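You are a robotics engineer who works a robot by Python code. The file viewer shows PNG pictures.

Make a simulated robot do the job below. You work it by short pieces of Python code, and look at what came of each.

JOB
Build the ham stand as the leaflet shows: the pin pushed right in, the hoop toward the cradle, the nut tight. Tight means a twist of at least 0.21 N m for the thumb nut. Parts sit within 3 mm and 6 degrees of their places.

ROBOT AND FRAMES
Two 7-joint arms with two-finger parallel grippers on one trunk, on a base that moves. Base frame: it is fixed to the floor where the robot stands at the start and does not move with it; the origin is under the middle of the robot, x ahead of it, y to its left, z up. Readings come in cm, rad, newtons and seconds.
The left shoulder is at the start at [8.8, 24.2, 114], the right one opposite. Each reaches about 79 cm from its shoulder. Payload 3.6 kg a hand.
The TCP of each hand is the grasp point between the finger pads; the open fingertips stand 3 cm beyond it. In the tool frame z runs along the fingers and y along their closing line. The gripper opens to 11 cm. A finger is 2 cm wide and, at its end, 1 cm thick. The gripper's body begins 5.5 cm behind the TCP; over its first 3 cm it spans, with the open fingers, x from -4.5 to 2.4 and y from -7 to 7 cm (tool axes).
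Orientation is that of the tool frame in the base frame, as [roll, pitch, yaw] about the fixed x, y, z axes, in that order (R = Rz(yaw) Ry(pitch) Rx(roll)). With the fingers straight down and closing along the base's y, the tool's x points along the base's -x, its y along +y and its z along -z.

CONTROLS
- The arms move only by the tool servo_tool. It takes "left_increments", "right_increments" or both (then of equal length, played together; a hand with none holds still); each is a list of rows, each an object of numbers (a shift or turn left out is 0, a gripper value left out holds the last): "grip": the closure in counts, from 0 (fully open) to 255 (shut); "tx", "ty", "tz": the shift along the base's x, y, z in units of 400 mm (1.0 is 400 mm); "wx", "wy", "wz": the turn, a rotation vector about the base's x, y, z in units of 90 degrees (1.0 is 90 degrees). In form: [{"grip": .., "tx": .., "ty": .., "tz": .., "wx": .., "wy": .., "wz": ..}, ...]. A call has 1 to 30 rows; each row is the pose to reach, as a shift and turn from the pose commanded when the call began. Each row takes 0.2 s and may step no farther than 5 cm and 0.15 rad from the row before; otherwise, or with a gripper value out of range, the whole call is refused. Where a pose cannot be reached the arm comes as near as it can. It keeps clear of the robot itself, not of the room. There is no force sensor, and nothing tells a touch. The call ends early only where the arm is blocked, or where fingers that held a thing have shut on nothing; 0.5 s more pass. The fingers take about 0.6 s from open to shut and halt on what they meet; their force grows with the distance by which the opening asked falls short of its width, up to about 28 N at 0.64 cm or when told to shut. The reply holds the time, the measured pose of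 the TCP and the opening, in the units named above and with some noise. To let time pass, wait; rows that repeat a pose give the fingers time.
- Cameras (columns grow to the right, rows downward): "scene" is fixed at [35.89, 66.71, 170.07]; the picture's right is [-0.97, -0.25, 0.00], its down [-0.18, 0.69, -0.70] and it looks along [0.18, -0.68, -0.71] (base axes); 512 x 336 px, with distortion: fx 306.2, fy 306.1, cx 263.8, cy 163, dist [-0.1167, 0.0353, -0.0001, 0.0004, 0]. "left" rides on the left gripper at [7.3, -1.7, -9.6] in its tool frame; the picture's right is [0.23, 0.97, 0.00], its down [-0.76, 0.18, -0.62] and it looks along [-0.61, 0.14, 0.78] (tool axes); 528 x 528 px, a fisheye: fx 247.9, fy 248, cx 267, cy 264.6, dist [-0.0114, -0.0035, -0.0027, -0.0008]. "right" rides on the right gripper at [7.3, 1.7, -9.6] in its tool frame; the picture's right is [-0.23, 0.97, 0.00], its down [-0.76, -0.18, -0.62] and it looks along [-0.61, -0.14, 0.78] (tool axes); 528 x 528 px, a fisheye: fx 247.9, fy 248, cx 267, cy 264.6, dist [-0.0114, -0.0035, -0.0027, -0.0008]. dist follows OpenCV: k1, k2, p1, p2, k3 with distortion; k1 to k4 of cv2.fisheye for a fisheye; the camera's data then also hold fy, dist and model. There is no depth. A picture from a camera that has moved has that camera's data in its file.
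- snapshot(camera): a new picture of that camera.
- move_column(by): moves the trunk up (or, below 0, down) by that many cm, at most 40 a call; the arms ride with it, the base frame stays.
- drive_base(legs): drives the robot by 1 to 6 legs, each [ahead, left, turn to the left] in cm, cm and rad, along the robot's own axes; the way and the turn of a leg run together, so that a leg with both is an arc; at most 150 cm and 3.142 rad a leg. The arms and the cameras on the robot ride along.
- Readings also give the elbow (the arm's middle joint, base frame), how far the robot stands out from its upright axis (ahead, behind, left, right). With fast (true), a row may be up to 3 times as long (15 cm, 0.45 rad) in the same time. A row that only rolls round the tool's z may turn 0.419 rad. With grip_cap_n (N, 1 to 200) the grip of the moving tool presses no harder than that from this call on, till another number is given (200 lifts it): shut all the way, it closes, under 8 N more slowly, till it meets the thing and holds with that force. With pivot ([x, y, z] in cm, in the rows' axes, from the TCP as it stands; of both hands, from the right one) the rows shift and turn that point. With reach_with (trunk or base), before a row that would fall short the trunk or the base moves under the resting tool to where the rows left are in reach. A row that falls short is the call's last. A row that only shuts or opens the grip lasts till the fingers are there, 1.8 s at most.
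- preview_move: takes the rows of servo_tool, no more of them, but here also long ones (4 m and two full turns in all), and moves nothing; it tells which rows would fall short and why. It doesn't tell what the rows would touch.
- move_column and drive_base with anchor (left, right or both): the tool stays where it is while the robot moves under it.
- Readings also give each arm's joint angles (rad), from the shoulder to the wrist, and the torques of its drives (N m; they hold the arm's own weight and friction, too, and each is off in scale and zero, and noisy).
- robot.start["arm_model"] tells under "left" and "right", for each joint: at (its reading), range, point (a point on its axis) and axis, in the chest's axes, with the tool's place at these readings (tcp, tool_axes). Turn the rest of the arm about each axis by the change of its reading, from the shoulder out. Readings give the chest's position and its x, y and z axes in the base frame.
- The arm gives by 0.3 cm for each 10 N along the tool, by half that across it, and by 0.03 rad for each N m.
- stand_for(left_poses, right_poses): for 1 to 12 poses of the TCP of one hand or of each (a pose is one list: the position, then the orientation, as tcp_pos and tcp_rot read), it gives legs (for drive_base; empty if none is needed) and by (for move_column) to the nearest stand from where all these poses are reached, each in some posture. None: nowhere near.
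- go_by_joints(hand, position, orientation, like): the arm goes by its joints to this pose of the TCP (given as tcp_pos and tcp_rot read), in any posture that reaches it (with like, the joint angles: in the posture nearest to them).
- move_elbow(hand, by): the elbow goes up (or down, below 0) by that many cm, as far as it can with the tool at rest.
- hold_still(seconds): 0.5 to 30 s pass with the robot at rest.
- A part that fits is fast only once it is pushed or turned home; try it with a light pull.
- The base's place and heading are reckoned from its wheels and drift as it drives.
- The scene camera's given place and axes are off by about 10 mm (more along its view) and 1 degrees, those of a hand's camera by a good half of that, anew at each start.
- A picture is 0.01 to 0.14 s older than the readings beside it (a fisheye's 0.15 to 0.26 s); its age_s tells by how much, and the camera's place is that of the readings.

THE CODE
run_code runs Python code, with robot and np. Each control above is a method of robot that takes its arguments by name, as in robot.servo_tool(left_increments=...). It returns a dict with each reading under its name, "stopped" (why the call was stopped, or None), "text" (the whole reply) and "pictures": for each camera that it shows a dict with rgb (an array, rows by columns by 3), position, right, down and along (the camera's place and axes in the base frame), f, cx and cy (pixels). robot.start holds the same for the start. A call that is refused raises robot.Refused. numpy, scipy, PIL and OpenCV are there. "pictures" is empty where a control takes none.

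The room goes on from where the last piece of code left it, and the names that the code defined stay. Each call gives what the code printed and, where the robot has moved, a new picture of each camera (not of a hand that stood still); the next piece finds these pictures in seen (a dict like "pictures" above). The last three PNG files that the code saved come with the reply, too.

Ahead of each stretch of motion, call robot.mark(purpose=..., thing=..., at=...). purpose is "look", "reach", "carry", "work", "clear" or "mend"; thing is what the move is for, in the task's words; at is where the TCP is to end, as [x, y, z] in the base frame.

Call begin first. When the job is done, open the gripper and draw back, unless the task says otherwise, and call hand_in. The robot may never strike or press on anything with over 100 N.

Request:
begin()

```text
The code runs in /workdir/runs/start0.
t: 0.0
left_tcp_pos: [41.07, 3.4, 116.39]
left_tcp_rot: [-3.141, 0.0, 3.142]
left_finger_gap: 11.02
left_joint angles: [2.456, 0.311, -1.7, 1.703, 2.861, -1.929, 1.977]
left_joint torques: [11.4, -0.12, 5.8, -3.33, 0.15, -0.02, -0.06]
left_elbow: [32.5, 31.11, 133.33]
right_tcp_pos: [32.92, -24.54, 122.22]
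right_tcp_rot: [3.141, -0.001, 3.141]
right_finger_gap: 11.04
right_joint angles: [2.505, 0.97, -1.445, 2.037, -1.901, 2.637, -2.972]
right_joint torques: [8.69, -4.11, 4.7, -3.24, 0.02, 0.04, 0.0]
right_elbow: [23.4, -48.44, 127.85]
trunk travel left (down, up): [-25.6, 50.7]
robot x, y, heading: [-0.09, -0.12, -0.001]
stands out: [46.7, 27.0, 36.8, 54.9]
chest position: [6.92, 0.06, 114.38]
chest axes: [[0.9818, 0.0, -0.1899], [0.0, 1.0, 0.0001], [0.1899, -0.0001, 0.9818]]
at 0 s; pictures: scene, right, left
```

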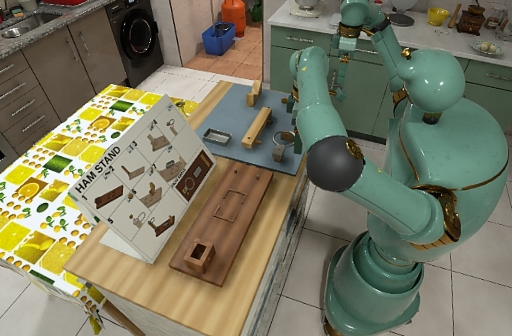

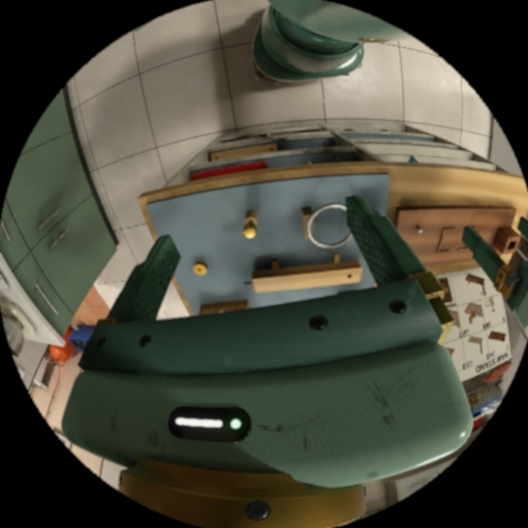

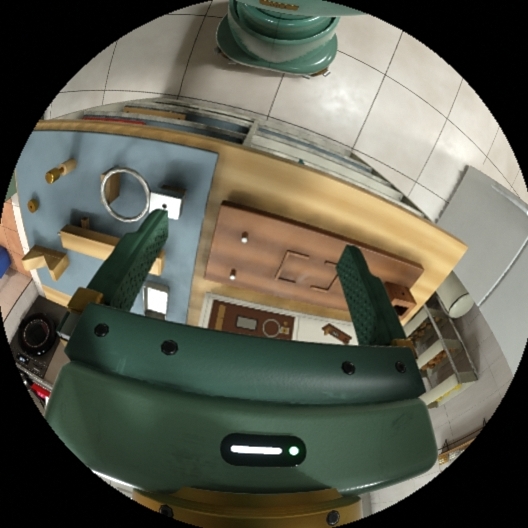

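```python
from PIL import Image
import cv2, os
print(robot.start.keys())
P=robot.start['pictures']
for k,v in P.items():
    print(k,{a:(b if a!='rgb' else b.shape) for a,b in v.items()})
def crop(pic,box,scale,name):
    im=Image.fromarray(pic['rgb']).crop(box)
    im=im.resize((int(im.width*scale),int(im.height*scale)),Image.LANCZOS); im.save(name)
crop(P['scene'],(60,80,230,270),6,'a.png')
crop(P['scene'],(160,70,320,300),5,'b.png')
print(robot.start['arm_model'])
print(os.listdir('.'))
```

```text
dict_keys(['stopped', 'text', 't', 'left_tcp_pos', 'left_tcp_rot', 'left_finger_gap', 'left_joint angles', 'left_joint torques', 'left_elbow', 'right_tcp_pos', 'right_tcp_rot', 'right_finger_gap', 'right_joint angles', 'right_joint torques', 'right_elbow', 'trunk travel left (down, up)', 'robot x, y, heading', 'stands out', 'chest position', 'chest axes', 'pictures', 'arm_model'])
scene {'position': array([ 35.89,  66.71, 170.07]), 'right': array([-0.9675, -0.253 ,  0.    ]), 'down': array([-0.1798,  0.6876, -0.7035]), 'along': array([ 0.178 , -0.6806, -0.7107]), 'f': 306.2, 'cx': 263.8, 'cy': 163.0, 'fy': 306.1, 'dist': array([-1.167e-01,  3.530e-02, -1.000e-04,  4.000e-04,  0.000e+00]), 'model': 'radial', 'age_s': 0.072, 'rgb': (336, 512, 3)}
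right {'position': array([ 25.74, -23.09, 131.9 ]), 'right': array([2.267e-01, 9.739e-01, 9.000e-04]), 'down': array([ 0.7615, -0.1778,  0.6234]), 'along': array([ 0.6073, -0.1407, -0.782 ]), 'f': 247.9, 'cx': 267.0, 'cy': 264.6, 'fy': 248.0, 'dist': array([-0.0114, -0.0035, -0.0027, -0.0008]), 'model': 'fisheye', 'age_s': 0.172, 'rgb': (528, 528, 3)}
left {'position': array([ 33.89,   1.6 , 126.05]), 'right': array([-2.268e-01,  9.739e-01,  3.000e-04]), 'down': array([0.7623, 0.1773, 0.6224]), 'along': array([ 0.6062,  0.1414, -0.7827]), 'f': 247.9, 'cx': 267.0, 'cy': 264.6, 'fy': 248.0, 'dist': array([-0.0114, -0.0035, -0.0027, -0.0008]), 'model': 'fisheye', 'age_s': 0.223, 'rgb': (528, 528, 3)}
{'left': {'at': [2.4555, 0.3098, -1.70047, 1.70309, 2.8599, -1.92876, 1.97798], 'range': [[-1.15192, 2.96706], [-0.40143, 2.56563], [-2.56563, 2.56563], [0.03491, 2.51327], [-2.86234, 2.86234], [-2.86234, 2.86234], [-3.00197, 3.00197]], 'point': [[1.94, 17.38, 0.02], [1.94, 24.18, 0.02], [7.58, 27.04, 6.92], [21.6, 30.94, 23.46], [25.38, 22.46, 26.14], [29.49, 3.34, 27.2], [30.53, 3.34, 21.8]], 'axis': [[0.0, -1.0, 0.0001], [-0.7741, 0.0001, 0.6331], [-0.603, -0.305, -0.7372], [0.7426, 0.1231, -0.6583], [-0.2094, 0.9763, -0.0537], [-0.8756, 0.3432, 0.34], [-0.1898, 0.0004, 0.9818]], 'slides': [False, False, False, False, False, False, False], 'tcp': [33.09, 3.34, 8.54], 'tool_axes': [[-0.9818, 0.0, -0.1898], [0.0, 1.0, -0.0004], [0.1898, -0.0004, -0.9818]]}, 'right': {'at': [2.5049, 0.97075, -1.44478, 2.0368, -1.90136, 2.63632, -2.97142], 'range': [[-1.15192, 2.96706], [-0.40143, 2.56563], [-2.56563, 2.56563], [0.03491, 2.51327], [-2.86234, 2.86234], [-2.86234, 2.86234], [-3.00197, 3.00197]], 'point': [[1.94, -17.36, 0.02], [1.94, -24.16, 0.02], [5.08, -31.88, 4.27], [13.53, -48.27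, 16.33], [16.69, -41.66, 22.63], [20.48, -24.6, 31.46], [21.52, -24.6, 26.06]], 'axis': [[0.0, -1.0, 0.0001], [0.8044, -0.0001, -0.5941], [0.3355, -0.8253, 0.4543], [-0.8596, -0.0709, 0.506], [0.1936, 0.8713, 0.4509], [-0.0489, 0.8534, -0.5189], [0.1899, 0.0, -0.9818]], 'slides': [False, False, False, False, False, False, False], 'tcp': [24.09, -24.6, 12.81], 'tool_axes': [[-0.9818, 0.0001, -0.1899], [0.0001, 1.0, 0.0], [0.1899, 0.0, -0.9818]]}}
['now.json', '.link', '.new', 'a.png', '.mark', '.shown', 'printed.txt', 'pics', 'b.png']
at 0 s; pictures: a.png, b.png
```

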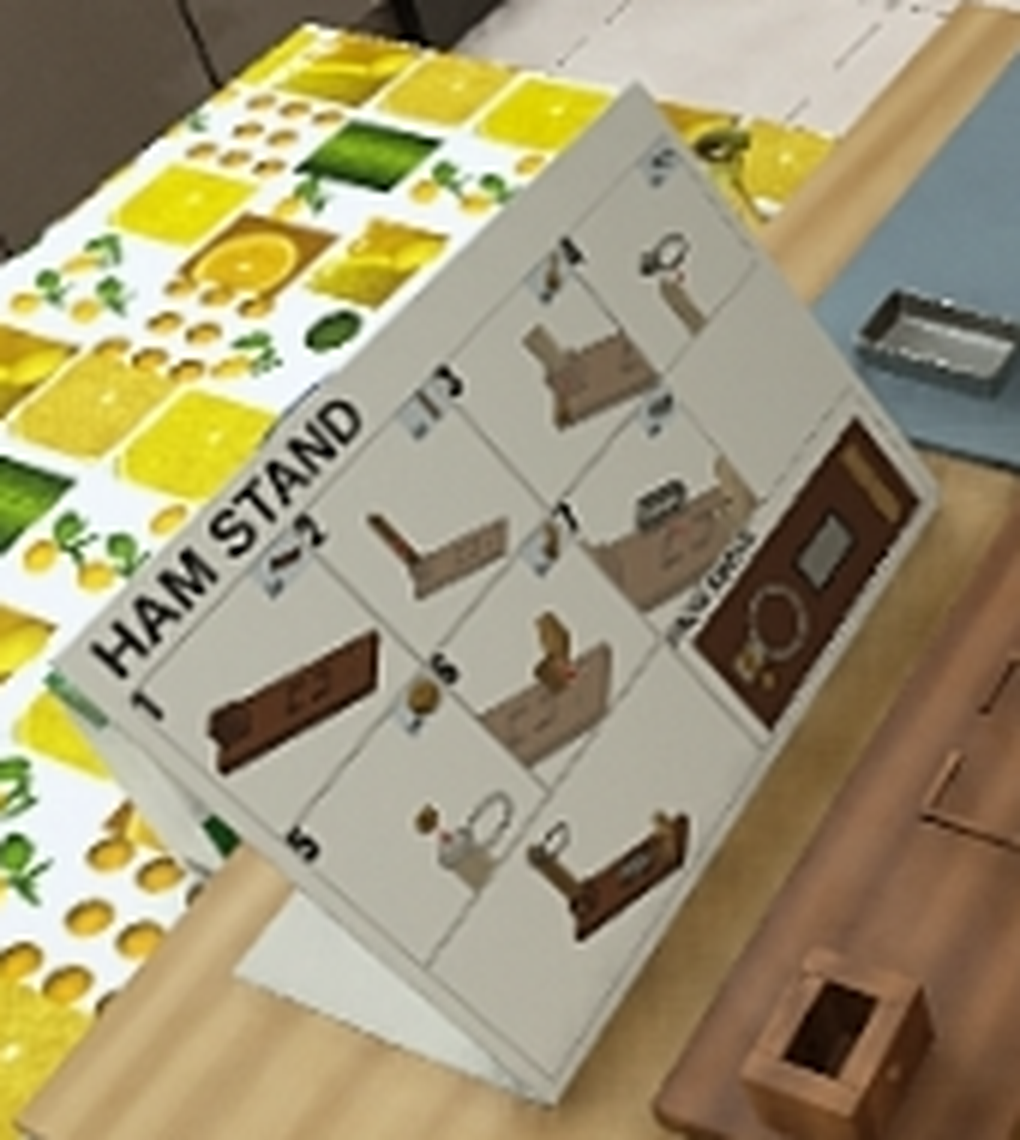

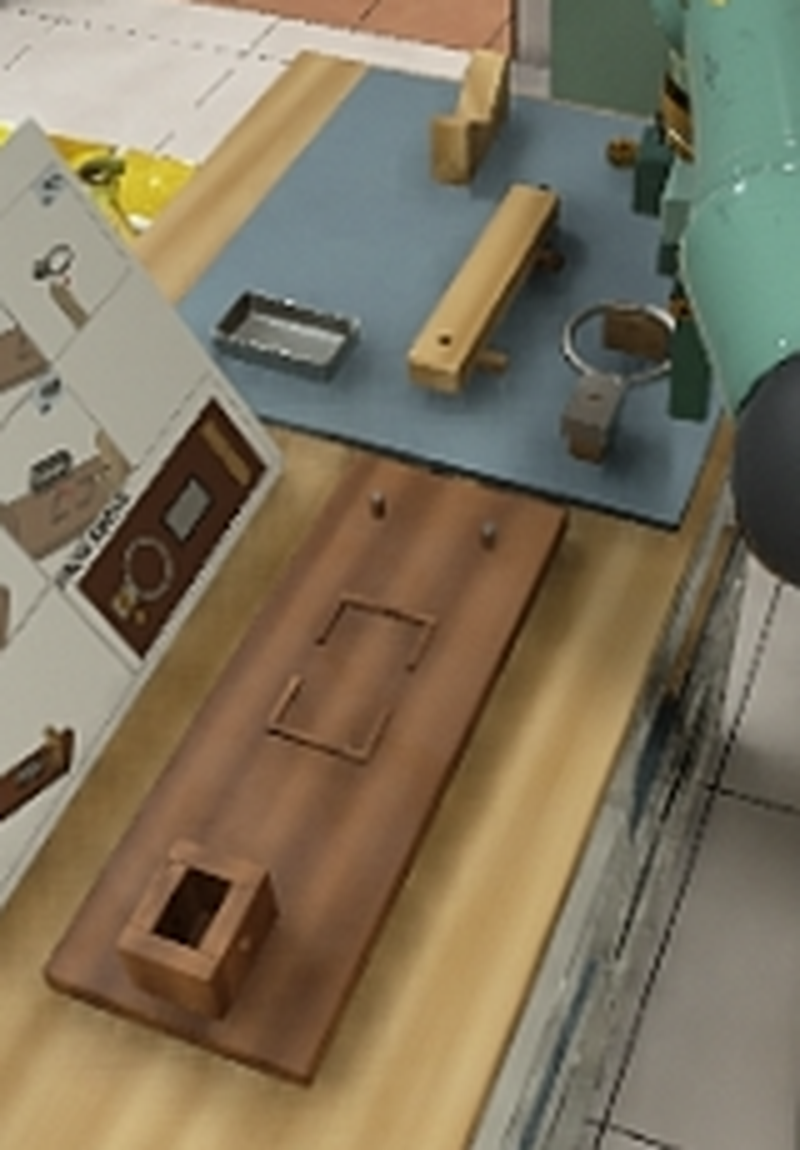

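```python
crop(P['right'],(170,170,400,330),5,'a.png')
crop(P['left'],(0,130,230,330),5,'b.png')
crop(P['left'],(190,170,440,350),5,'c.png')
print(os.listdir('pics')); print(open('now.json').read()[:1500])
```

```text
['001_scene.png', '001_right.png', '000_scene.png', '000_left.json', '001_right.json', '000_left.png', '000_scene.json', '000_right.png', '001_left.png', '001_left.json', '001_scene.json', '000_right.json']
{"scene": "pics/001_scene", "right": "pics/001_right", "left": "pics/001_left"}
at 0 s; pictures: a.png, b.png, c.png
```

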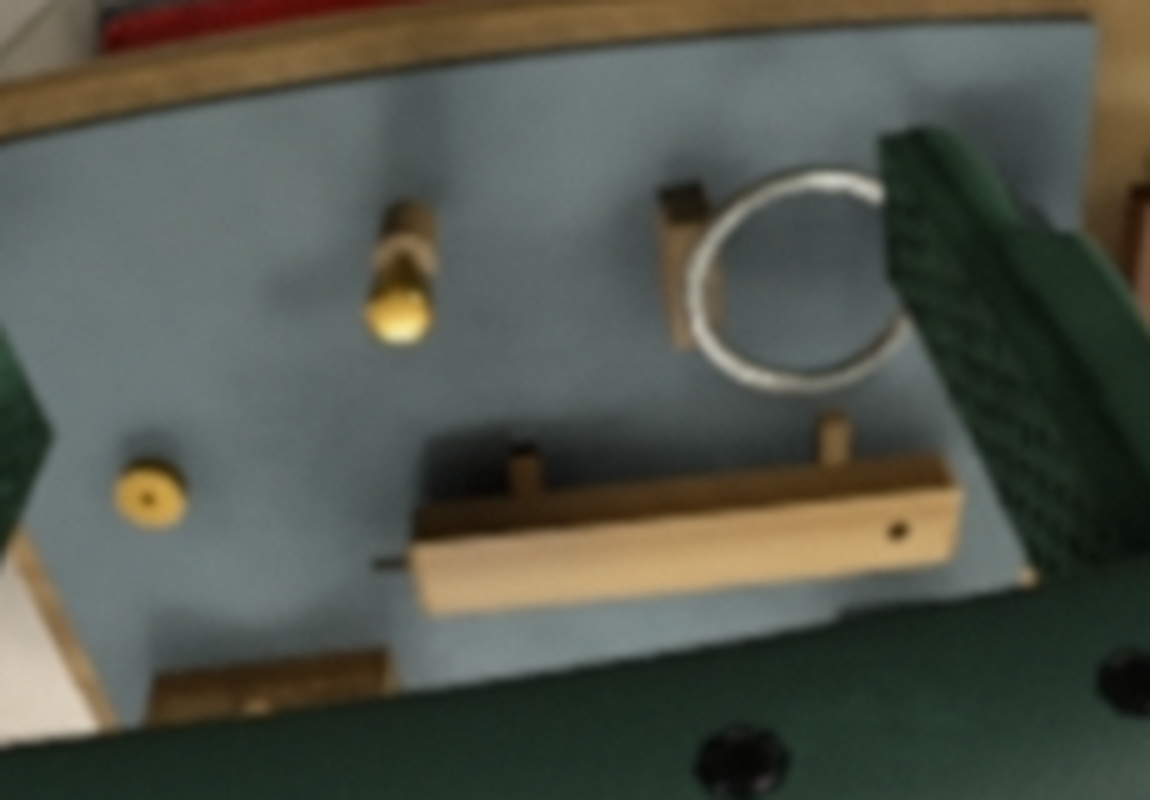

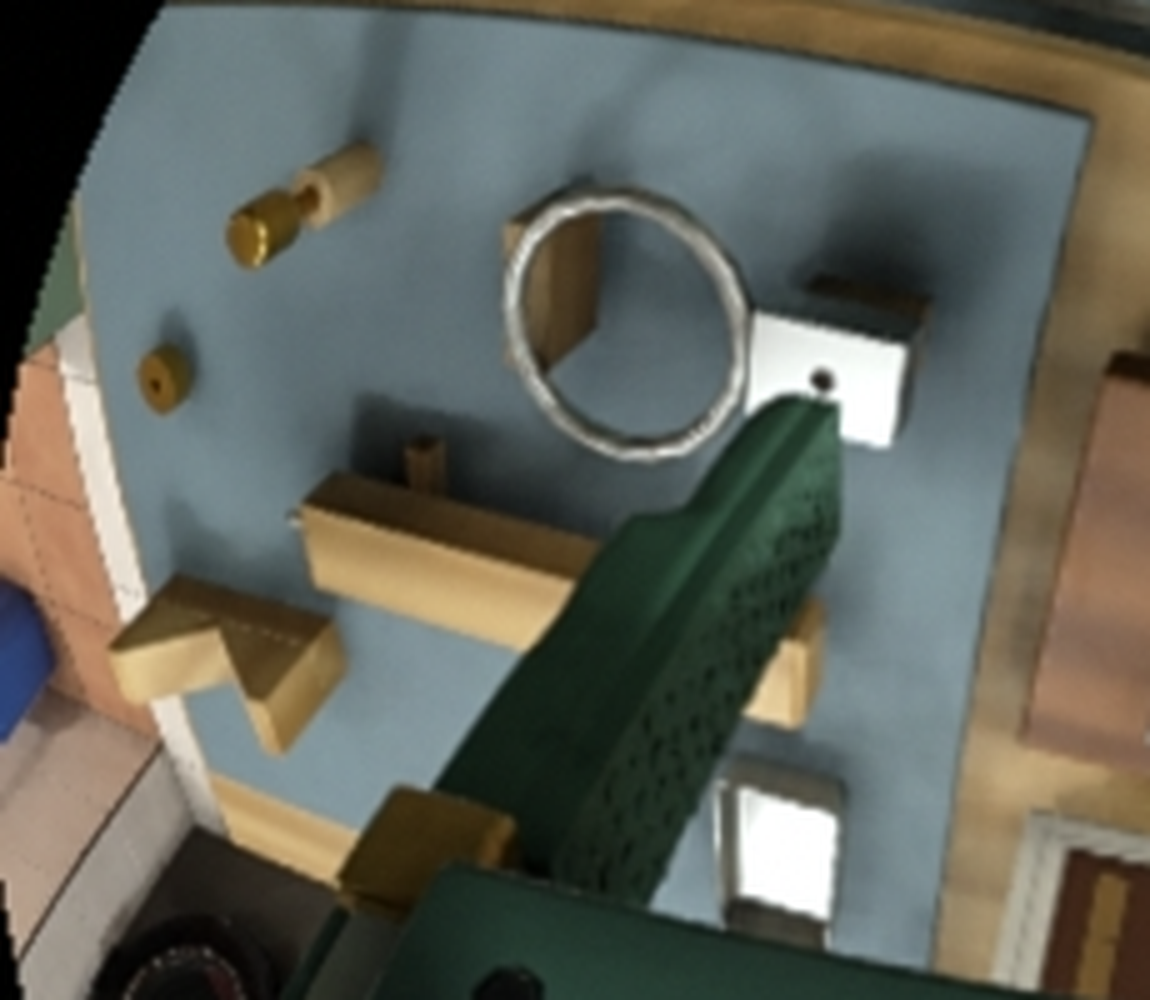

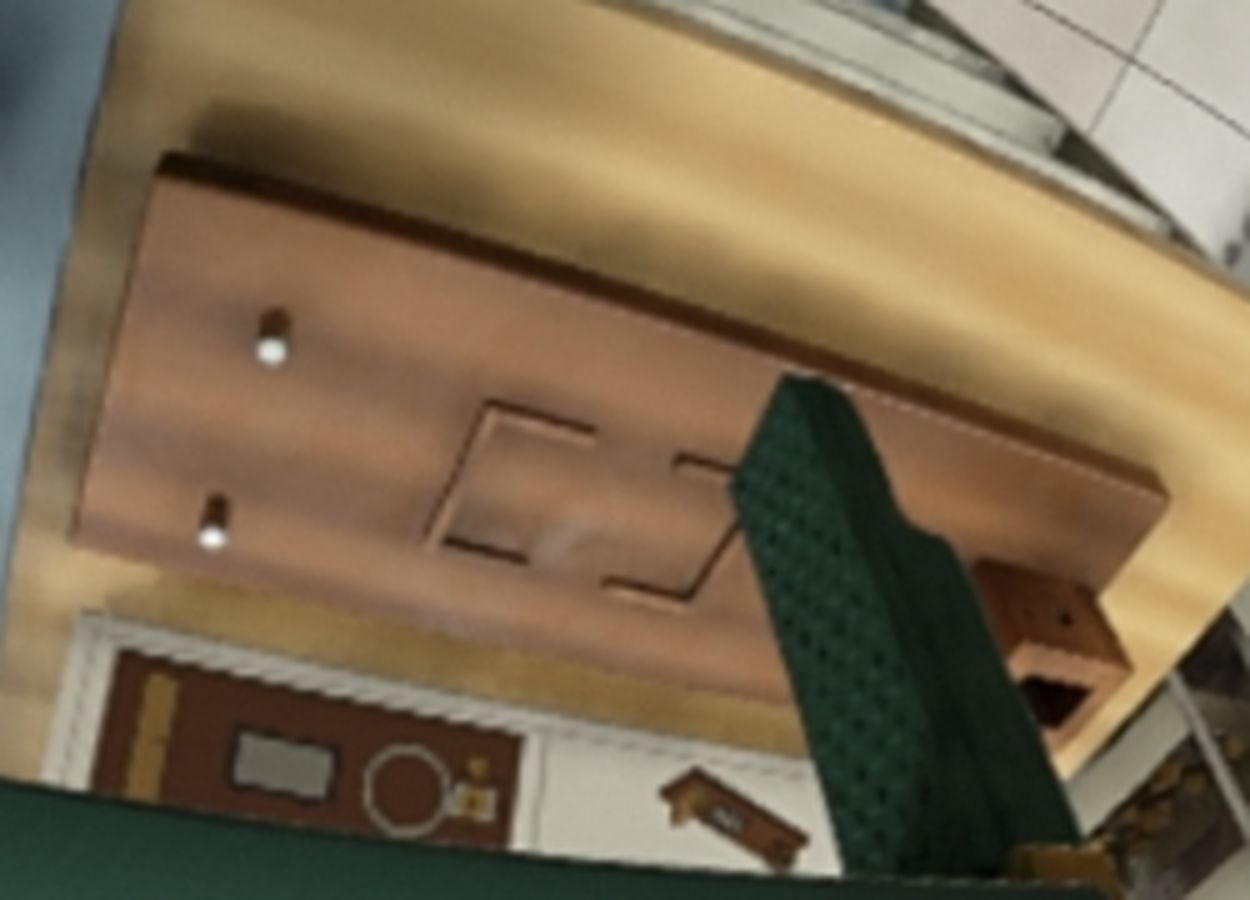

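```python
from scipy.spatial.transform import Rotation as Rot
from scipy.optimize import least_squares
np.set_printoptions(precision=3,suppress=True,linewidth=150)
def Rcam(p):
    R=np.array([p['right'],p['down'],p['along']],float).T
    u,s,vt=np.linalg.svd(R); return u@vt
def proj(p,X):
    X=np.asarray(X,float); sh=X.shape
    c=(X.reshape(-1,3)-p['position'])@Rcam(p)
    d=p['dist']
    if p['model']=='fisheye':
        r=np.hypot(c[:,0],c[:,1])+1e-12; th=np.arctan2(r,c[:,2])
        td=th*(1+d[0]*th**2+d[1]*th**4+d[2]*th**6+d[3]*th**8)
        x=c[:,0]/r*td; y=c[:,1]/r*td
    else:
        a=c[:,0]/c[:,2]; b=c[:,1]/c[:,2]; r2=a*a+b*b
        k=1+d[0]*r2+d[1]*r2**2+d[4]*r2**3
        x=a*k+2*d[2]*a*b+d[3]*(r2+2*a*a); y=b*k+d[2]*(r2+2*b*b)+2*d[3]*a*b
    return np.stack([p['f']*x+p['cx'],p['fy']*y+p['cy']],-1).reshape(sh[:-1]+(2,))
def ray(p,uv):
    x=(uv[0]-p['cx'])/p['f']; y=(uv[1]-p['cy'])/p['fy']; d=p['dist']
    if p['model']=='fisheye':
        td=np.hypot(x,y)+1e-12; th=td
        for i in range(30):
            th=td/(1+d[0]*th**2+d[1]*th**4+d[2]*th**6+d[3]*th**8)
        c=np.array([x/td*np.sin(th),y/td*np.sin(th),np.cos(th)])
    else:
        a,b=x,y
        for i in range(30):
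            r2=a*a+b*b;k=1+d[0]*r2+d[1]*r2**2+d[4]*r2**3
            a=(x-(2*d[2]*a*b+d[3]*(r2+2*a*a)))/k; b=(y-(d[2]*(r2+2*b*b)+2*d[3]*a*b))/k
        c=np.array([a,b,1.]);c/=np.linalg.norm(c)
    return Rcam(p)@c
def onz(p,uv,z):
    r=ray(p,uv); return p['position']+r*(z-p['position'][2])/r[2]
def onplane(p,uv,pt,n):
    r=ray(p,uv); n=np.array(n,float); return p['position']+r*((np.array(pt)-p['position'])@n)/(r@n)
def tri(*obs):
    A=np.zeros((3,3));b=np.zeros(3)
    for p,uv in obs:
        r=ray(p,uv);M=np.eye(3)-np.outer(r,r);A+=M;b+=M@p['position']
    X=np.linalg.solve(A,b)
    X=least_squares(lambda X:np.concatenate([proj(p,X)-uv for p,uv in obs]),X).x
    return X,np.array([proj(p,X)-uv for p,uv in obs]).ravel()
def cp(box,s,x,y): return np.array([box[0]+x/s-0.5,box[1]+y/s-0.5])
S,L,Rr=P['scene'],P['left'],P['right']
sb=lambda x,y:cp((160,70),5,x,y)
ra=lambda x,y:cp((170,170),5,x,y)
lb=lambda x,y:cp((0,130),5,x,y)
lc=lambda x,y:cp((190,170),5,x,y)
print('mat corner',tri((S,sb(678,527)),(L,lb(1092,120)),(Rr,ra(1095,18))))
print('mat corner LR',tri((L,lb(1092,120)),(Rr,ra(1095,18))))
print('nut',tri((L,lb(156,383)),(Rr,ra(149,498))))
print('pin top',tri((L,lb(247,240)),(Rr,ra(399,317))))
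print('post hole',tri((S,sb(445,340)),(Rr,ra(898,530))))
print('post top corner',tri((L,lb(301,508)),(Rr,ra(411,546))))
print('post top corner2',tri((L,lb(316,590)),(Rr,ra(428,614))))
print('hoop hole',tri((S,sb(596,396)),(L,lb(823,380))))
print('peg1',tri((S,sb(489,527)),(L,lc(271,351))))
print('peg2',tri((S,sb(378,498)),(L,lc(212,537))))
print('board c1',tri((S,sb(567,511)),(L,lc(158,176))))
print('board c2',tri((S,sb(311,1070)),(L,lc(1168,497))))
print('socket c',tri((S,sb(213,982)),(L,lc(1130,668))))
print('socket hole',tri((S,sb(245,942)),(L,lc(1066,618))))
```

```text
mat corner (array([42.666, -3.766, 90.997]), array([ 1.414,  5.357, -1.921, -2.453,  1.569,  4.182]))
mat corner LR (array([42.985, -3.549, 89.577]), array([ 0.96 , -2.229, -0.513,  3.12 ]))
nut (array([ 55.67 , -45.169,  91.622]), array([ 0.876, -2.681,  0.204,  2.865]))
pin top (array([ 46.479, -30.89 ,  96.819]), array([ 0.965, -3.287,  0.175,  3.596]))
post hole (array([ 61.523, -14.163,  95.392]), array([ 3.522,  4.651, -0.557,  3.214]))
post top corner (array([ 59.355, -34.125,  93.541]), array([ 0.946, -2.911,  0.27 ,  3.255]))
post top corner2 (array([ 63.386, -34.449,  93.61 ]), array([ 0.928, -2.845,  0.3  ,  3.189]))
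hoop hole (array([49.314, -8.771, 98.002]), array([ 2.913,  3.766, -1.024,  1.501]))
peg1 (array([53.873,  2.622, 95.84 ]), array([ 2.863,  3.224, -1.026,  1.637]))
peg2 (array([61.896,  1.902, 95.439]), array([ 2.366,  3.711, -1.288,  1.798]))
board c1 (array([49.591, -1.484, 94.484]), array([ 2.833,  2.7  , -0.811,  1.435]))
board c2 (array([53.868, 38.374, 93.119]), array([ 2.387,  1.571, -1.286,  1.904]))
socket c (array([59.002, 37.242, 97.958]), array([ 2.304,  1.957, -1.335,  1.989]))
socket hole (array([58.548, 34.086, 96.239]), array([ 2.961,  2.498, -1.597,  2.427]))
at 0 s; pictures: none, as the robot has not moved
```

```python
def snap(cam,n=6):
    ps=[robot.snapshot(camera=cam) for i in range(n)]
    pp=[r['pictures'][cam] for r in ps]
    p=dict(pp[-1]); p['rgb']=np.clip(np.mean([q['rgb'].astype(float) for q in pp],0)+.5,0,255).astype(np.uint8)
    for k in ('position','right','down','along'): p[k]=np.mean([q[k] for q in pp],0)
    p['cam']=cam; p['rd']=ps[-1]; p['all']=[{k:v for k,v in r.items() if k!='pictures'} for r in ps]
    p['sd']=np.std([q['position'] for q in pp],0)
    return p
S0=snap('scene',10); L0=snap('left',8); R0=snap('right',8)
print(S0['rd']['text']); print(L0['rd']['text']); print(L0['sd'],L0['position'],R0['position'])
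c=lambda x,y:cp((60,80),6,x,y)
q=[c(52,662),c(636,78),c(942,492),c(553,1103)]
# rectify using undistorted coordinates
def rect(p,q,W,H):
    R=Rcam(p)
    rs=[ray(p,x) for x in q]; m=np.mean(rs,0); m/=np.linalg.norm(m)
    a=np.cross(m,[0,0,1.]);a/=np.linalg.norm(a);b=np.cross(m,a)
    n=np.array([[r@a/(r@m),r@b/(r@m)] for r in rs],np.float32)
    Hm=cv2.getPerspectiveTransform(np.array([[0,0],[W,0],[W,H],[0,H]],np.float32),n)
    g=np.stack(list(np.meshgrid(np.arange(W),np.arange(H)))+[np.ones((H,W))],-1)@Hm.T
    g=g[...,:2]/g[...,2:]
    X=p['position']+g[...,:1]*a+g[...,1:]*b+m
    uv=proj(p,X).astype(np.float32)
    return cv2.remap(p['rgb'],uv[...,0],uv[...,1],cv2.INTER_LANCZOS4)
Image.fromarray(rect(S0,q,1300,950)).save('a.png')
```

```text
taken
taken
[0. 0. 0.] [ 33.89   1.6  126.05] [ 25.74 -23.09 131.9 ]
at 0 s; pictures: a.png
```

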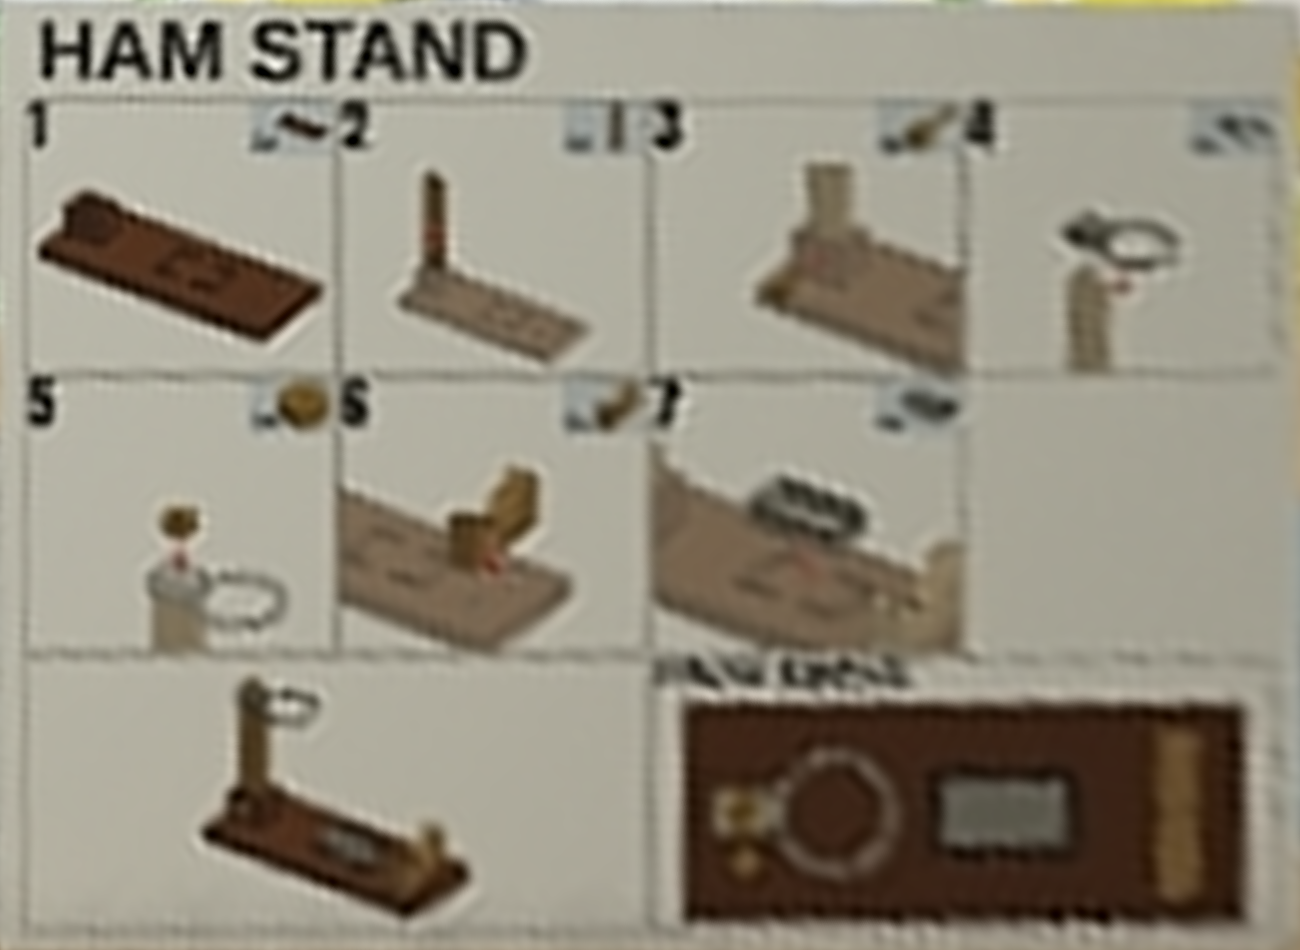

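```python
from PIL import ImageDraw
def zoom(p,box,s,name,pts=None,segs=None,gamma=1.0,grid=10):
    a=p['rgb']
    if gamma!=1: a=(255*(a/255.)**gamma).astype(np.uint8)
    im=Image.fromarray(a).crop(box); im=im.resize((int(im.width*s),int(im.height*s)),Image.BICUBIC)
    d=ImageDraw.Draw(im)
    T=lambda uv:((uv[0]+.5-box[0])*s,(uv[1]+.5-box[1])*s)
    if segs is not None:
        for sg in segs:
            sg=np.asarray(sg,float)
            if len(sg)==2: sg=np.linspace(sg[0],sg[1],20)
            d.line([T(u) for u in proj(p,sg)],fill=(255,0,255),width=1)
    if pts is not None:
        for q in pts:
            x,y=T(proj(p,q) if len(q)==3 else q); d.line([x-5,y,x+5,y],fill=(255,0,0)); d.line([x,y-5,x,y+5],fill=(255,0,0))
    im.save(name); return im
zoom(R0,(80,180,460,380),3.5,'a.png',gamma=.6)
zoom(L0,(60,190,440,390),3.5,'b.png',gamma=.6)
zoom(S0,(190,70,320,185),9,'c.png',gamma=.8)
```

```text
at 0 s; pictures: a.png, b.png, c.png
```

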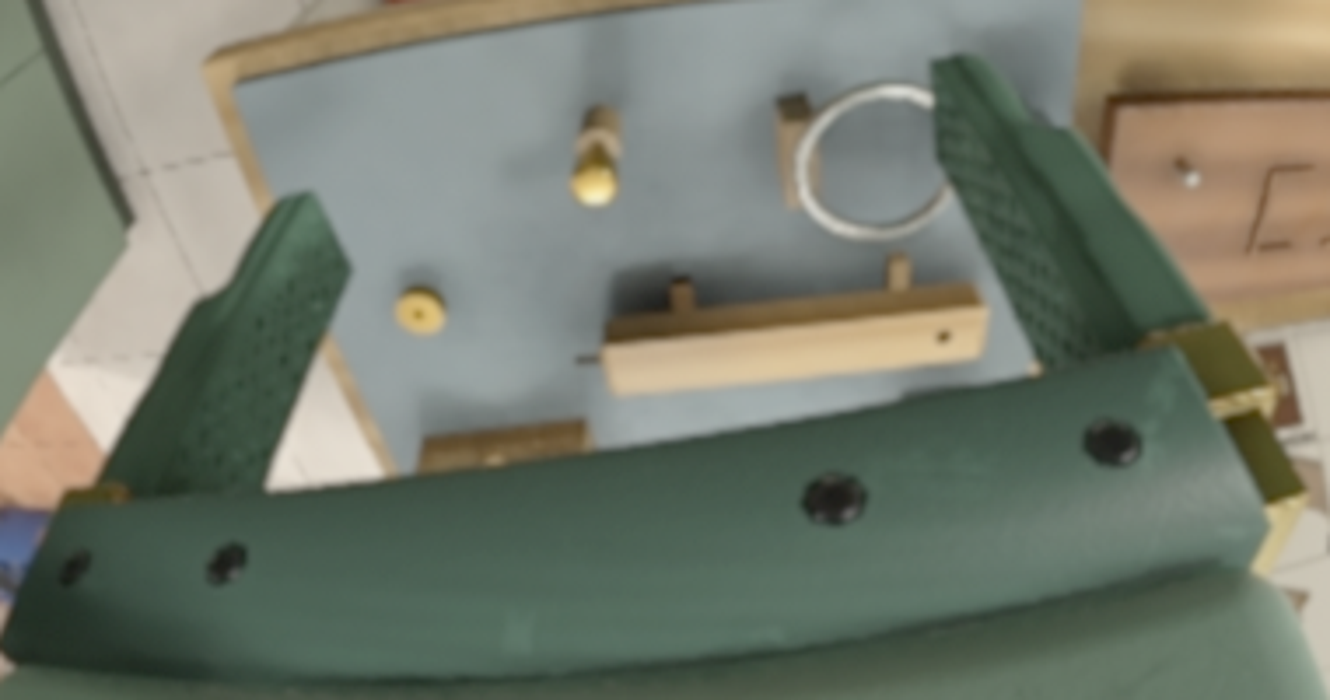

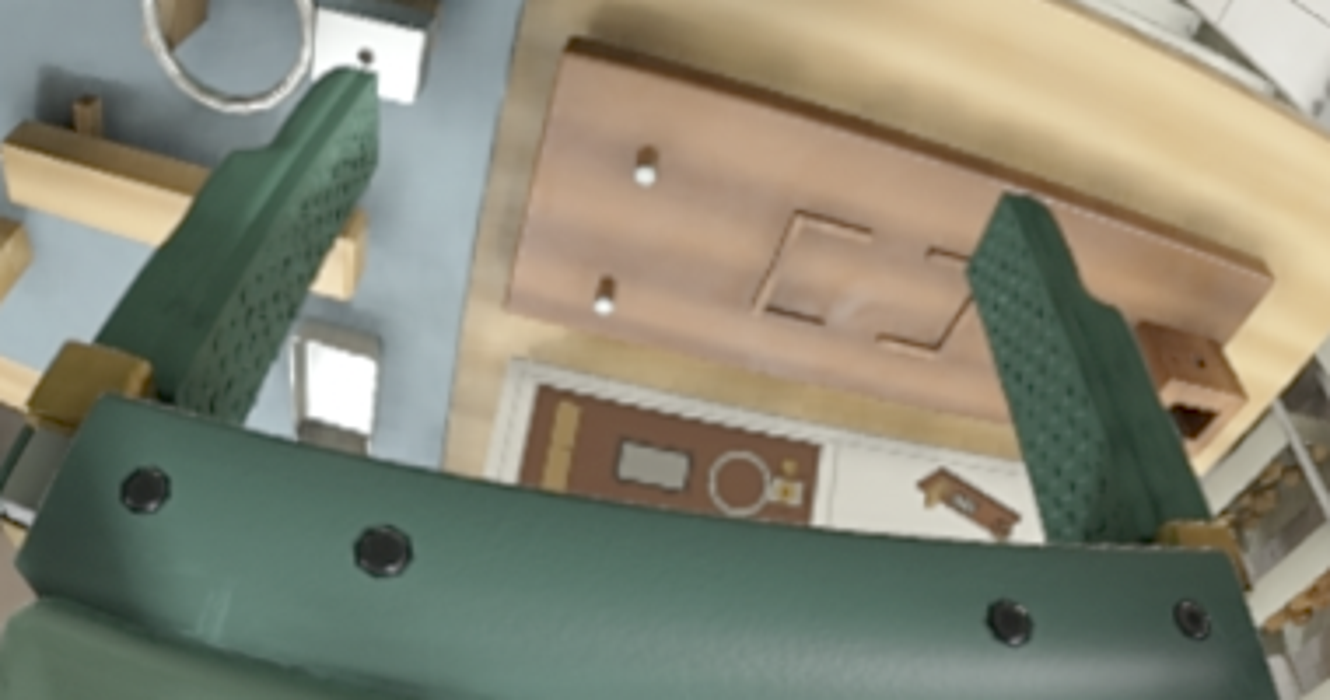

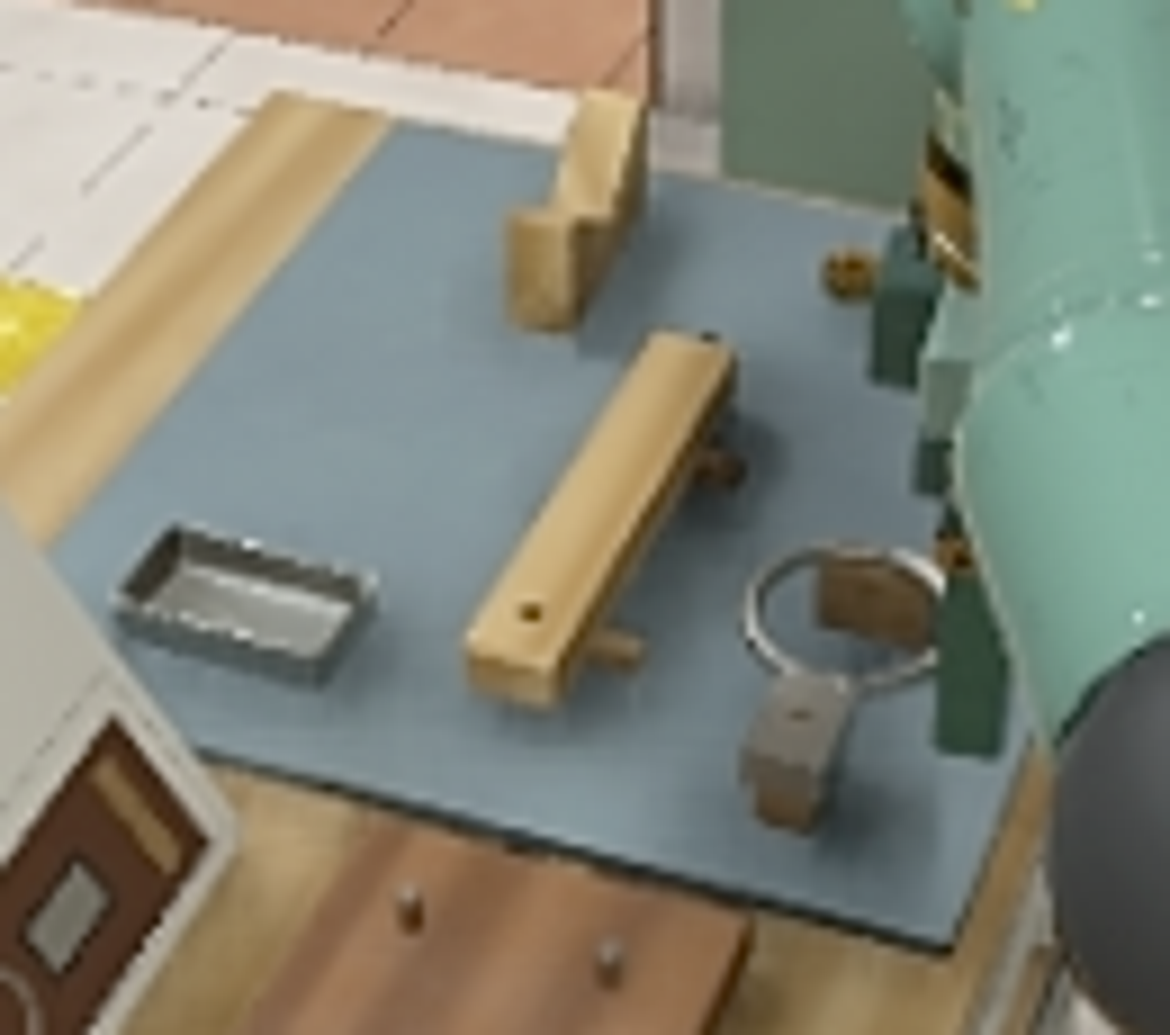

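```python
NOM={'left':dict(t=np.array([7.3,-1.7,-9.6])),'right':dict(t=np.array([7.3,1.7,-9.6]))}
def Rt(rd,h): return Rot.from_euler('xyz',rd[h+'_tcp_rot']).as_matrix(),np.array(rd[h+'_tcp_pos'],float)
for h,p in (('left',L0),('right',R0)):
    R,t=Rt(robot.start,h)
    print(h,R.T@(p['position']-t)); print((R.T@Rcam(p)).T.round(4))
za=lambda x,y:cp((80,180),3.5,x,y)
zb=lambda x,y:cp((60,190),3.5,x,y)
zc=lambda x,y:cp((190,70),9,x,y)
G={'right':{'tn-':za(311,192),'tf-':za(351,268),'tn+':za(931,63),'tf+':za(938,158),'so-':za(75,568),'si-':za(227,564),'si+':za(835,499),'so+':za(1113,443)},
   'left':{'tn-':zb(376,70),'tf-':zb(379,163),'tn+':zb(1005,193),'tf+':zb(966,268),'so-':zb(146,490),'si-':zb(383,550),'si+':zb(1010,622),'so+':zb(1192,619)}}
for h,p in (('left',L0),('right',R0)):
    R,t=Rt(robot.start,h)
    for k,uv in G[h].items():
        if k[0]=='t':
            sg=1 if k[2]=='+' else -1
            X=onplane(p,uv,t+R[:,1]*5.5*sg,R[:,1]); X2=onplane(p,uv,t+R[:,2]*3,R[:,2])
            print(h,k,R.T@(X-t),R.T@(X2-t))
        else:
            X=onplane(p,uv,t+R[:,0]*2.4,R[:,0]); print(h,k,R.T@(X-t))
print(L0['rd'].keys())
```

```text
left [ 7.181 -1.803 -9.659]
[[ 0.226  0.974 -0.001]
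 [-0.762  0.177 -0.623]
 [-0.606  0.142  0.783]]
right [ 7.191  1.451 -9.672]
[[-0.226  0.974 -0.001]
 [-0.761 -0.177 -0.624]
 [-0.608 -0.141  0.781]]
left tn- [ 1.256 -5.5    0.926] [ 0.095 -6.224  3.   ]
left tf- [-0.455 -5.5    1.108] [-1.796 -6.15   3.   ]
left tn+ [-0.358  5.5    3.816] [0.098 5.058 3.   ]
left tf+ [-2.342  5.5    3.905] [-1.707  5.013  3.   ]
left so- [ 2.4   -4.579 -6.974]
left si- [ 2.4   -2.868 -6.958]
left si+ [ 2.4    1.348 -6.943]
left so+ [ 2.4    3.086 -6.932]
right tn- [ 1.771 -5.5    1.632] [ 1.114 -6.341  3.   ]
right tf- [ 0.17 -5.5   1.67] [-0.653 -6.315  3.   ]
right tn+ [-0.702  5.5    6.631] [1.056 4.598 3.   ]
right tf+ [-3.023  5.5    6.595] [-0.766  4.605  3.   ]
right so- [ 2.4   -5.41  -6.057]
right si- [ 2.4   -3.366 -6.052]
right si+ [ 2.4    1.591 -6.065]
right so+ [ 2.4    3.624 -6.075]
dict_keys(['stopped', 'text', 'taken', 'pictures'])
at 0 s; pictures: none, as the robot has not moved
```

```python
def orth(R):
    u,s,vt=np.linalg.svd(R); return u@vt
NOM['left']['R']=orth(np.array([[0.2265,0.974,0],[-0.7618,0.1772,-0.6231],[-0.6069,0.1411,0.7821]]).T)
NOM['right']['R']=orth(np.array([[-0.2265,0.974,0],[-0.7618,-0.1772,-0.6231],[-0.6069,-0.1411,0.7821]]).T)
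CAL={'left':np.zeros(6),'right':np.zeros(6),'scene':np.zeros(6)}
def toolpose(p):
    h=p['cam']; R=Rcam(p)@NOM[h]['R'].T; return R,p['position']-R@NOM[h]['t']
def setpose(p,R,t):
    q=dict(p); q['position']=np.array(t); q['right'],q['down'],q['along']=R.T; return q
def intool(p,c=None):
    h=p['cam']; c=CAL[h] if c is None else c
    return setpose(p,Rot.from_rotvec(c[3:]).as_matrix()@NOM[h]['R'],NOM[h]['t']+c[:3])
def cal(p,c=None):
    h=p['cam']; c=CAL[h] if c is None else c
    if h=='scene': return setpose(p,Rot.from_rotvec(c[3:]).as_matrix()@Rcam(p),p['position']+c[:3])
    R,t=toolpose(p); q=intool(p,c)
    return setpose(p,R@Rcam(q),t+R@q['position'])
for p in (L0,R0): 
    R,t=toolpose(p); print(t,Rot.from_matrix(R).as_euler('xyz'))
obs0={
'matc':dict(scene=zc(950,946),left=lb(1092,120),right=ra(1095,20)),
'nut':dict(scene=zc(847,266),left=lb(156,383),right=ra(149,498)),
'pintop':dict(left=lb(247,240),right=ra(399,317)),
'posthole':dict(scene=zc(531,611),right=ra(898,530)),
'pc1':dict(scene=zc(735,349),left=lb(301,508),right=ra(411,546)),
'pc2':dict(scene=zc(656,332),left=lb(316,590),right=ra(428,614)),
'pc3':dict(scene=zc(553,673),right=ra(962,488)),
'pc4':dict(scene=zc(465,650),right=ra(952,560),left=lb(803,729)),
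'hoophole':dict(scene=zc(800,714),left=lb(823,380)),
'peg1':dict(scene=zc(610,950),left=lc(271,351),right=za(1191,180)),
'peg2':dict(scene=zc(408,895),left=lc(212,537)),
'bc1':dict(scene=zc(752,920),left=lc(158,176),right=za(1114,103)),
'bc2':dict(scene=sb(311,1070),left=lc(1168,497)),
'sockc':dict(scene=sb(213,982),left=lc(1130,668)),
'sockhole':dict(scene=sb(245,942),left=lc(1066,618)),
'cr1':dict(scene=zc(506,210),left=lb(277,757)),
'cr2':dict(scene=zc(645,96),left=lb(108,652)),
'fr1':dict(scene=sb(436,618),left=lc(488,408),right=za(1273,171)),
}
pics0={'scene':S0,'left':L0,'right':R0}
names=list(obs0)
X0=np.array([tri(*[(pics0[c],uv) for c,uv in obs0[n].items()])[0] for n in names])
def gpts(g,gap=11.0):
    a,z,xs,zs,yi,yo=g
    d={}
    for s,sg in (('+',1),('-',-1)):
        d['tn'+s]=[a,sg*gap/2,z]; d['tf'+s]=[-a,sg*gap/2,z]; d['si'+s]=[xs,sg*yi,zs]; d['so'+s]=[xs,sg*yo,zs]
    return d
def f(x,show=False):
    C={'left':x[:6],'right':x[6:12],'scene':x[12:18]}; g=x[18:24]; X=x[24:].reshape(-1,3)
    r=[]
    cs={k:cal(pics0[k],C[k]) for k in C}
    for n,Xi in zip(names,X):
        for c,uv in obs0[n].items():
            r.append((proj(cs[c],Xi)-uv)/0.4)
            if show: print(n,c,Xi,r[-1]*.4)
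    gp=gpts(g)
    for h in G:
        q=intool(pics0[h],C[h])
        for k,uv in G[h].items():
            r.append((proj(q,gp[k])-uv)/(0.6 if k[0]=='t' else 0.4))
            if show: print(h,k,proj(q,gp[k])-uv)
        r.append(C[h][:3]/0.6); r.append(C[h][3:]/0.011)
    r.append(C['scene'][:3]/1.2); r.append(C['scene'][3:]/0.018); r.append([(g[1]-3)/0.05])
    return np.concatenate(r)
x0=np.r_[np.zeros(18),[1,3,2.4,-6.5,2.3,4.2],X0.ravel()]
sol=least_squares(f,x0); f(sol.x,True)
sd=np.sqrt(np.diag(np.linalg.inv(sol.jac.T@sol.jac)))
print(sol.x[:24].reshape(4,6)); print(sd[:24].reshape(4,6)); print(sd[24:30])
CAL={'left':sol.x[:6],'right':sol.x[6:12],'scene':sol.x[12:18]}; GP=sol.x[18:24]
W0=dict(zip(names,sol.x[24:].reshape(-1,3)))
```

```text
[ 41.181   3.303 116.444] [ 3.141 -0.001 -3.141]
[ 33.044 -24.784 122.302] [3.141 0.    3.141]
matc scene [42.703 -2.936 90.142] [-0.058 -0.026]
matc left [42.703 -2.936 90.142] [-0.004 -0.006]
matc right [42.703 -2.936 90.142] [ 0.009 -0.029]
nut scene [ 55.394 -44.25   91.96 ] [ 0.562 -0.003]
nut left [ 55.394 -44.25   91.96 ] [0.311 0.313]
nut right [ 55.394 -44.25   91.96 ] [-0.145 -0.017]
pintop left [ 46.224 -30.081  97.068] [-0.018  0.078]
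pintop right [ 46.224 -30.081  97.068] [-0.007 -0.084]
posthole scene [ 62.417 -13.003  94.376] [0.16  0.205]
posthole right [ 62.417 -13.003  94.376] [-0.024  0.146]
pc1 scene [ 58.759 -33.18   94.15 ] [-0.175 -0.02 ]
pc1 left [ 58.759 -33.18   94.15 ] [-0.032 -0.288]
pc1 right [ 58.759 -33.18   94.15 ] [0.081 0.214]
pc2 scene [ 62.652 -33.464  94.301] [-0.262 -0.184]
pc2 left [ 62.652 -33.464  94.301] [ 0.    -0.417]
pc2 right [ 62.652 -33.464  94.301] [0.129 0.263]
pc3 scene [ 60.804 -10.082  94.162] [-0.32  -0.379]
pc3 right [ 60.804 -10.082  94.162] [ 0.045 -0.28 ]
pc4 scene [ 64.694 -10.49   94.306] [-0.359 -0.608]
pc4 right [ 64.694 -10.49   94.306] [-0.013 -0.538]
pc4 left [ 64.694 -10.49   94.306] [0.051 0.134]
hoophole scene [50.129 -9.14  94.938] [0.215 0.272]
hoophole left [50.129 -9.14  94.938] [-0.077  0.117]
peg1 scene [54.561  3.343 93.542] [ 0.03 -0.19]
peg1 left [54.561  3.343 93.542] [0.097 0.235]
peg1 right [54.561  3.343 93.542] [-0.168 -0.308]
peg2 scene [62.732  2.575 93.428] [0.016 0.024]
peg2 left [62.732  2.575 93.428] [-0.009  0.012]
bc1 scene [50.261 -1.176 91.259] [-0.204  0.358]
bc1 left [50.261 -1.176 91.259] [-0.107 -0.771]
bc1 right [50.261 -1.176 91.259] [0.284 0.918]
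bc2 scene [54.024 40.696 91.502] [-0.064 -0.042]
bc2 left [54.024 40.696 91.502] [ 0.035 -0.052]
sockc scene [59.267 39.397 96.601] [-0.24  -0.201]
sockc left [59.267 39.397 96.601] [ 0.14  -0.211]
sockhole scene [58.868 36.173 94.745] [0.365 0.304]
sockhole left [58.868 36.173 94.745] [-0.199  0.305]
cr1 scene [ 71.027 -37.665  96.761] [-0.022  0.249]
cr1 left [ 71.027 -37.665  96.761] [-0.136  0.065]
cr2 scene [ 67.234 -49.06   96.922] [-0.03  0.11]
cr2 left [ 67.234 -49.06   96.922] [-0.073  0.019]
fr1 scene [55.936 10.811 92.395] [0.383 0.162]
fr1 left [55.936 10.811 92.395] [0.137 0.101]
fr1 right [55.936 10.811 92.395] [-0.248  0.215]
right tn- [ 0.359 -0.267]
right tf- [0.24  0.242]
right tn+ [-0.048 -0.646]
right tf+ [-0.249 -0.804]
right so- [ 0.069 -0.103]
right si- [-0.087  0.15 ]
right si+ [0.092 0.141]
right so+ [-0.121  0.023]
left tn- [0.198 0.819]
left tf- [-0.698  0.157]
left tn+ [-0.048 -0.127]
left tf+ [0.266 0.56 ]
left so- [-0.14  -0.184]
left si- [0.127 0.153]
left si+ [ 0.027 -0.143]
left so+ [-0.007 -0.091]
[[ 0.646  0.49   0.292 -0.004 -0.006  0.004]
 [-0.193  0.624 -0.148  0.001 -0.006 -0.003]
 [-0.859  1.583  0.24   0.019  0.001 -0.   ]
 [ 0.912  2.999  2.301 -6.17   2.473  4.503]]
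[[0.082 0.03  0.08  0.002 0.007 0.002]
 [0.077 0.045 0.072 0.002 0.005 0.002]
 [0.699 0.545 0.802 0.005 0.009 0.003]
 [0.016 0.05  0.082 0.075 0.033 0.058]]
[0.189 0.065 0.261 0.304 0.292 0.345]
at 0 s; pictures: none, as the robot has not moved
```

```python
def topview(p,z,xr,yr,s,name=None,grid=5):
    # picture: up=+x, left=+y
    xs=np.arange(xr[1],xr[0],-1/s); ys=np.arange(yr[1],yr[0],-1/s)
    Y,X=np.meshgrid(ys,xs); uv=proj(p,np.stack([X,Y,np.full_like(X,z)],-1)).astype(np.float32)
    im=Image.fromarray(cv2.remap(p['rgb'],uv[...,0],uv[...,1],cv2.INTER_CUBIC)); d=ImageDraw.Draw(im)
    for x in np.arange(np.ceil(xr[0]/grid)*grid,xr[1],grid):
        for y in np.arange(np.ceil(yr[0]/grid)*grid,yr[1],grid):
            a,b=(yr[1]-y)*s,(xr[1]-x)*s; d.ellipse([a-1,b-1,a+1,b+1],fill=(255,0,0))
        d.text((0,(xr[1]-x)*s),str(x),fill=(255,0,0))
    for y in np.arange(np.ceil(yr[0]/grid)*grid,yr[1],grid): d.text(((yr[1]-y)*s,0),str(y),fill=(255,0,0))
    if name: im.save(name)
    return im
Sc,Lc,Rc=cal(S0),cal(L0),cal(R0)
topview(Sc,91.5,(35,95),(-55,55),12,'a.png')
for z in (5,15,25): print('base front',z,onz(Lc,(275,76),z),onz(Rc,(310,81),z))
print('tray',[onz(Sc,zc(*q),92) for q in [(177,527),(375,577),(322,663),(113,607)]])
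print('leaflet bottom',onz(Sc,c(553,1103),89.8),onz(Sc,c(942,492),89.8), onz(Lc,lc(78,610),89.8))
AM=robot.start['arm_model']
def fk(h,q):
    m=AM[h]; R=np.eye(3);t=np.zeros(3); pts=[];axs=[]
    for i in range(7):
        a=np.array(m['axis'][i]);a=a/np.linalg.norm(a);p=np.array(m['point'][i])
        pts.append(R@p+t);axs.append(R@a)
        Ri=Rot.from_rotvec(a*(q[i]-m['at'][i])).as_matrix()
        t=R@(p-Ri@p)+t; R=R@Ri
    return R@orth(np.array(m['tool_axes']).T),R@np.array(m['tcp'])+t,np.array(pts),np.array(axs)
for h in ('left','right'):
    R,t,pts,axs=fk(h,robot.start[h+'_joint angles']); C=np.array(robot.start['chest axes']).T; cpz=np.array(robot.start['chest position'])
    print(C@t+cpz,C@R); print(pts@C.T+cpz)
    for q4 in (0.035,0.3,0.6,0.9):
        q=np.array(AM[h]['at']);q[3]=q4; pts=fk(h,q)[2]; print(q4,np.linalg.norm(pts[5]-pts[1]))
```

```text
base front 5 [21.945  3.483  5.   ] [21.326 -0.236  5.   ]
base front 15 [22.881  3.367 15.   ] [21.689 -1.986 15.   ]
base front 25 [23.817  3.252 25.   ] [22.052 -3.736 25.   ]
tray [array([ 80.246, -17.173,  92.   ]), array([ 70.574, -16.108,  92.   ]), array([ 70.949, -10.333,  92.   ]), array([ 80.936, -11.482,  92.   ])]
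leaflet bottom [75.61  39.983 89.8  ] [71.747 -2.376 89.8  ] [71.451 -2.422 89.8  ]
[ 41.024   3.421 116.527] [[-1.     0.    -0.   ]
 [ 0.     1.    -0.002]
 [ 0.    -0.002 -1.   ]]
[[  8.828  17.44  114.033]
 [  8.828  24.24  114.034]
 [ 15.671  27.11  119.739]
 [ 32.565  31.034 133.322]
 [ 36.79   22.559 135.247]
 [ 41.04    3.442 135.531]
 [ 41.034   3.436 130.031]]
0.035 60.08864633759819
0.3 60.19544243406894
0.6 59.04550152286987
0.9 56.57179201901965
[ 32.985 -24.525 122.375] [[-1.    -0.001 -0.001]
 [-0.001  1.    -0.001]
 [ 0.001 -0.001 -1.   ]]
[[  8.828 -17.3   114.029]
 [  8.828 -24.1   114.029]
 [ 12.722 -31.816 117.609]
 [ 23.317 -48.197 127.852]
 [ 27.612 -41.58  133.433]
 [ 33.001 -24.512 141.371]
 [ 32.991 -24.516 135.871]]
0.035 60.079764545757406
0.3 60.18639452805893
0.6 59.036472001396085
0.9 56.56300054779012
at 0 s; pictures: a.png
```

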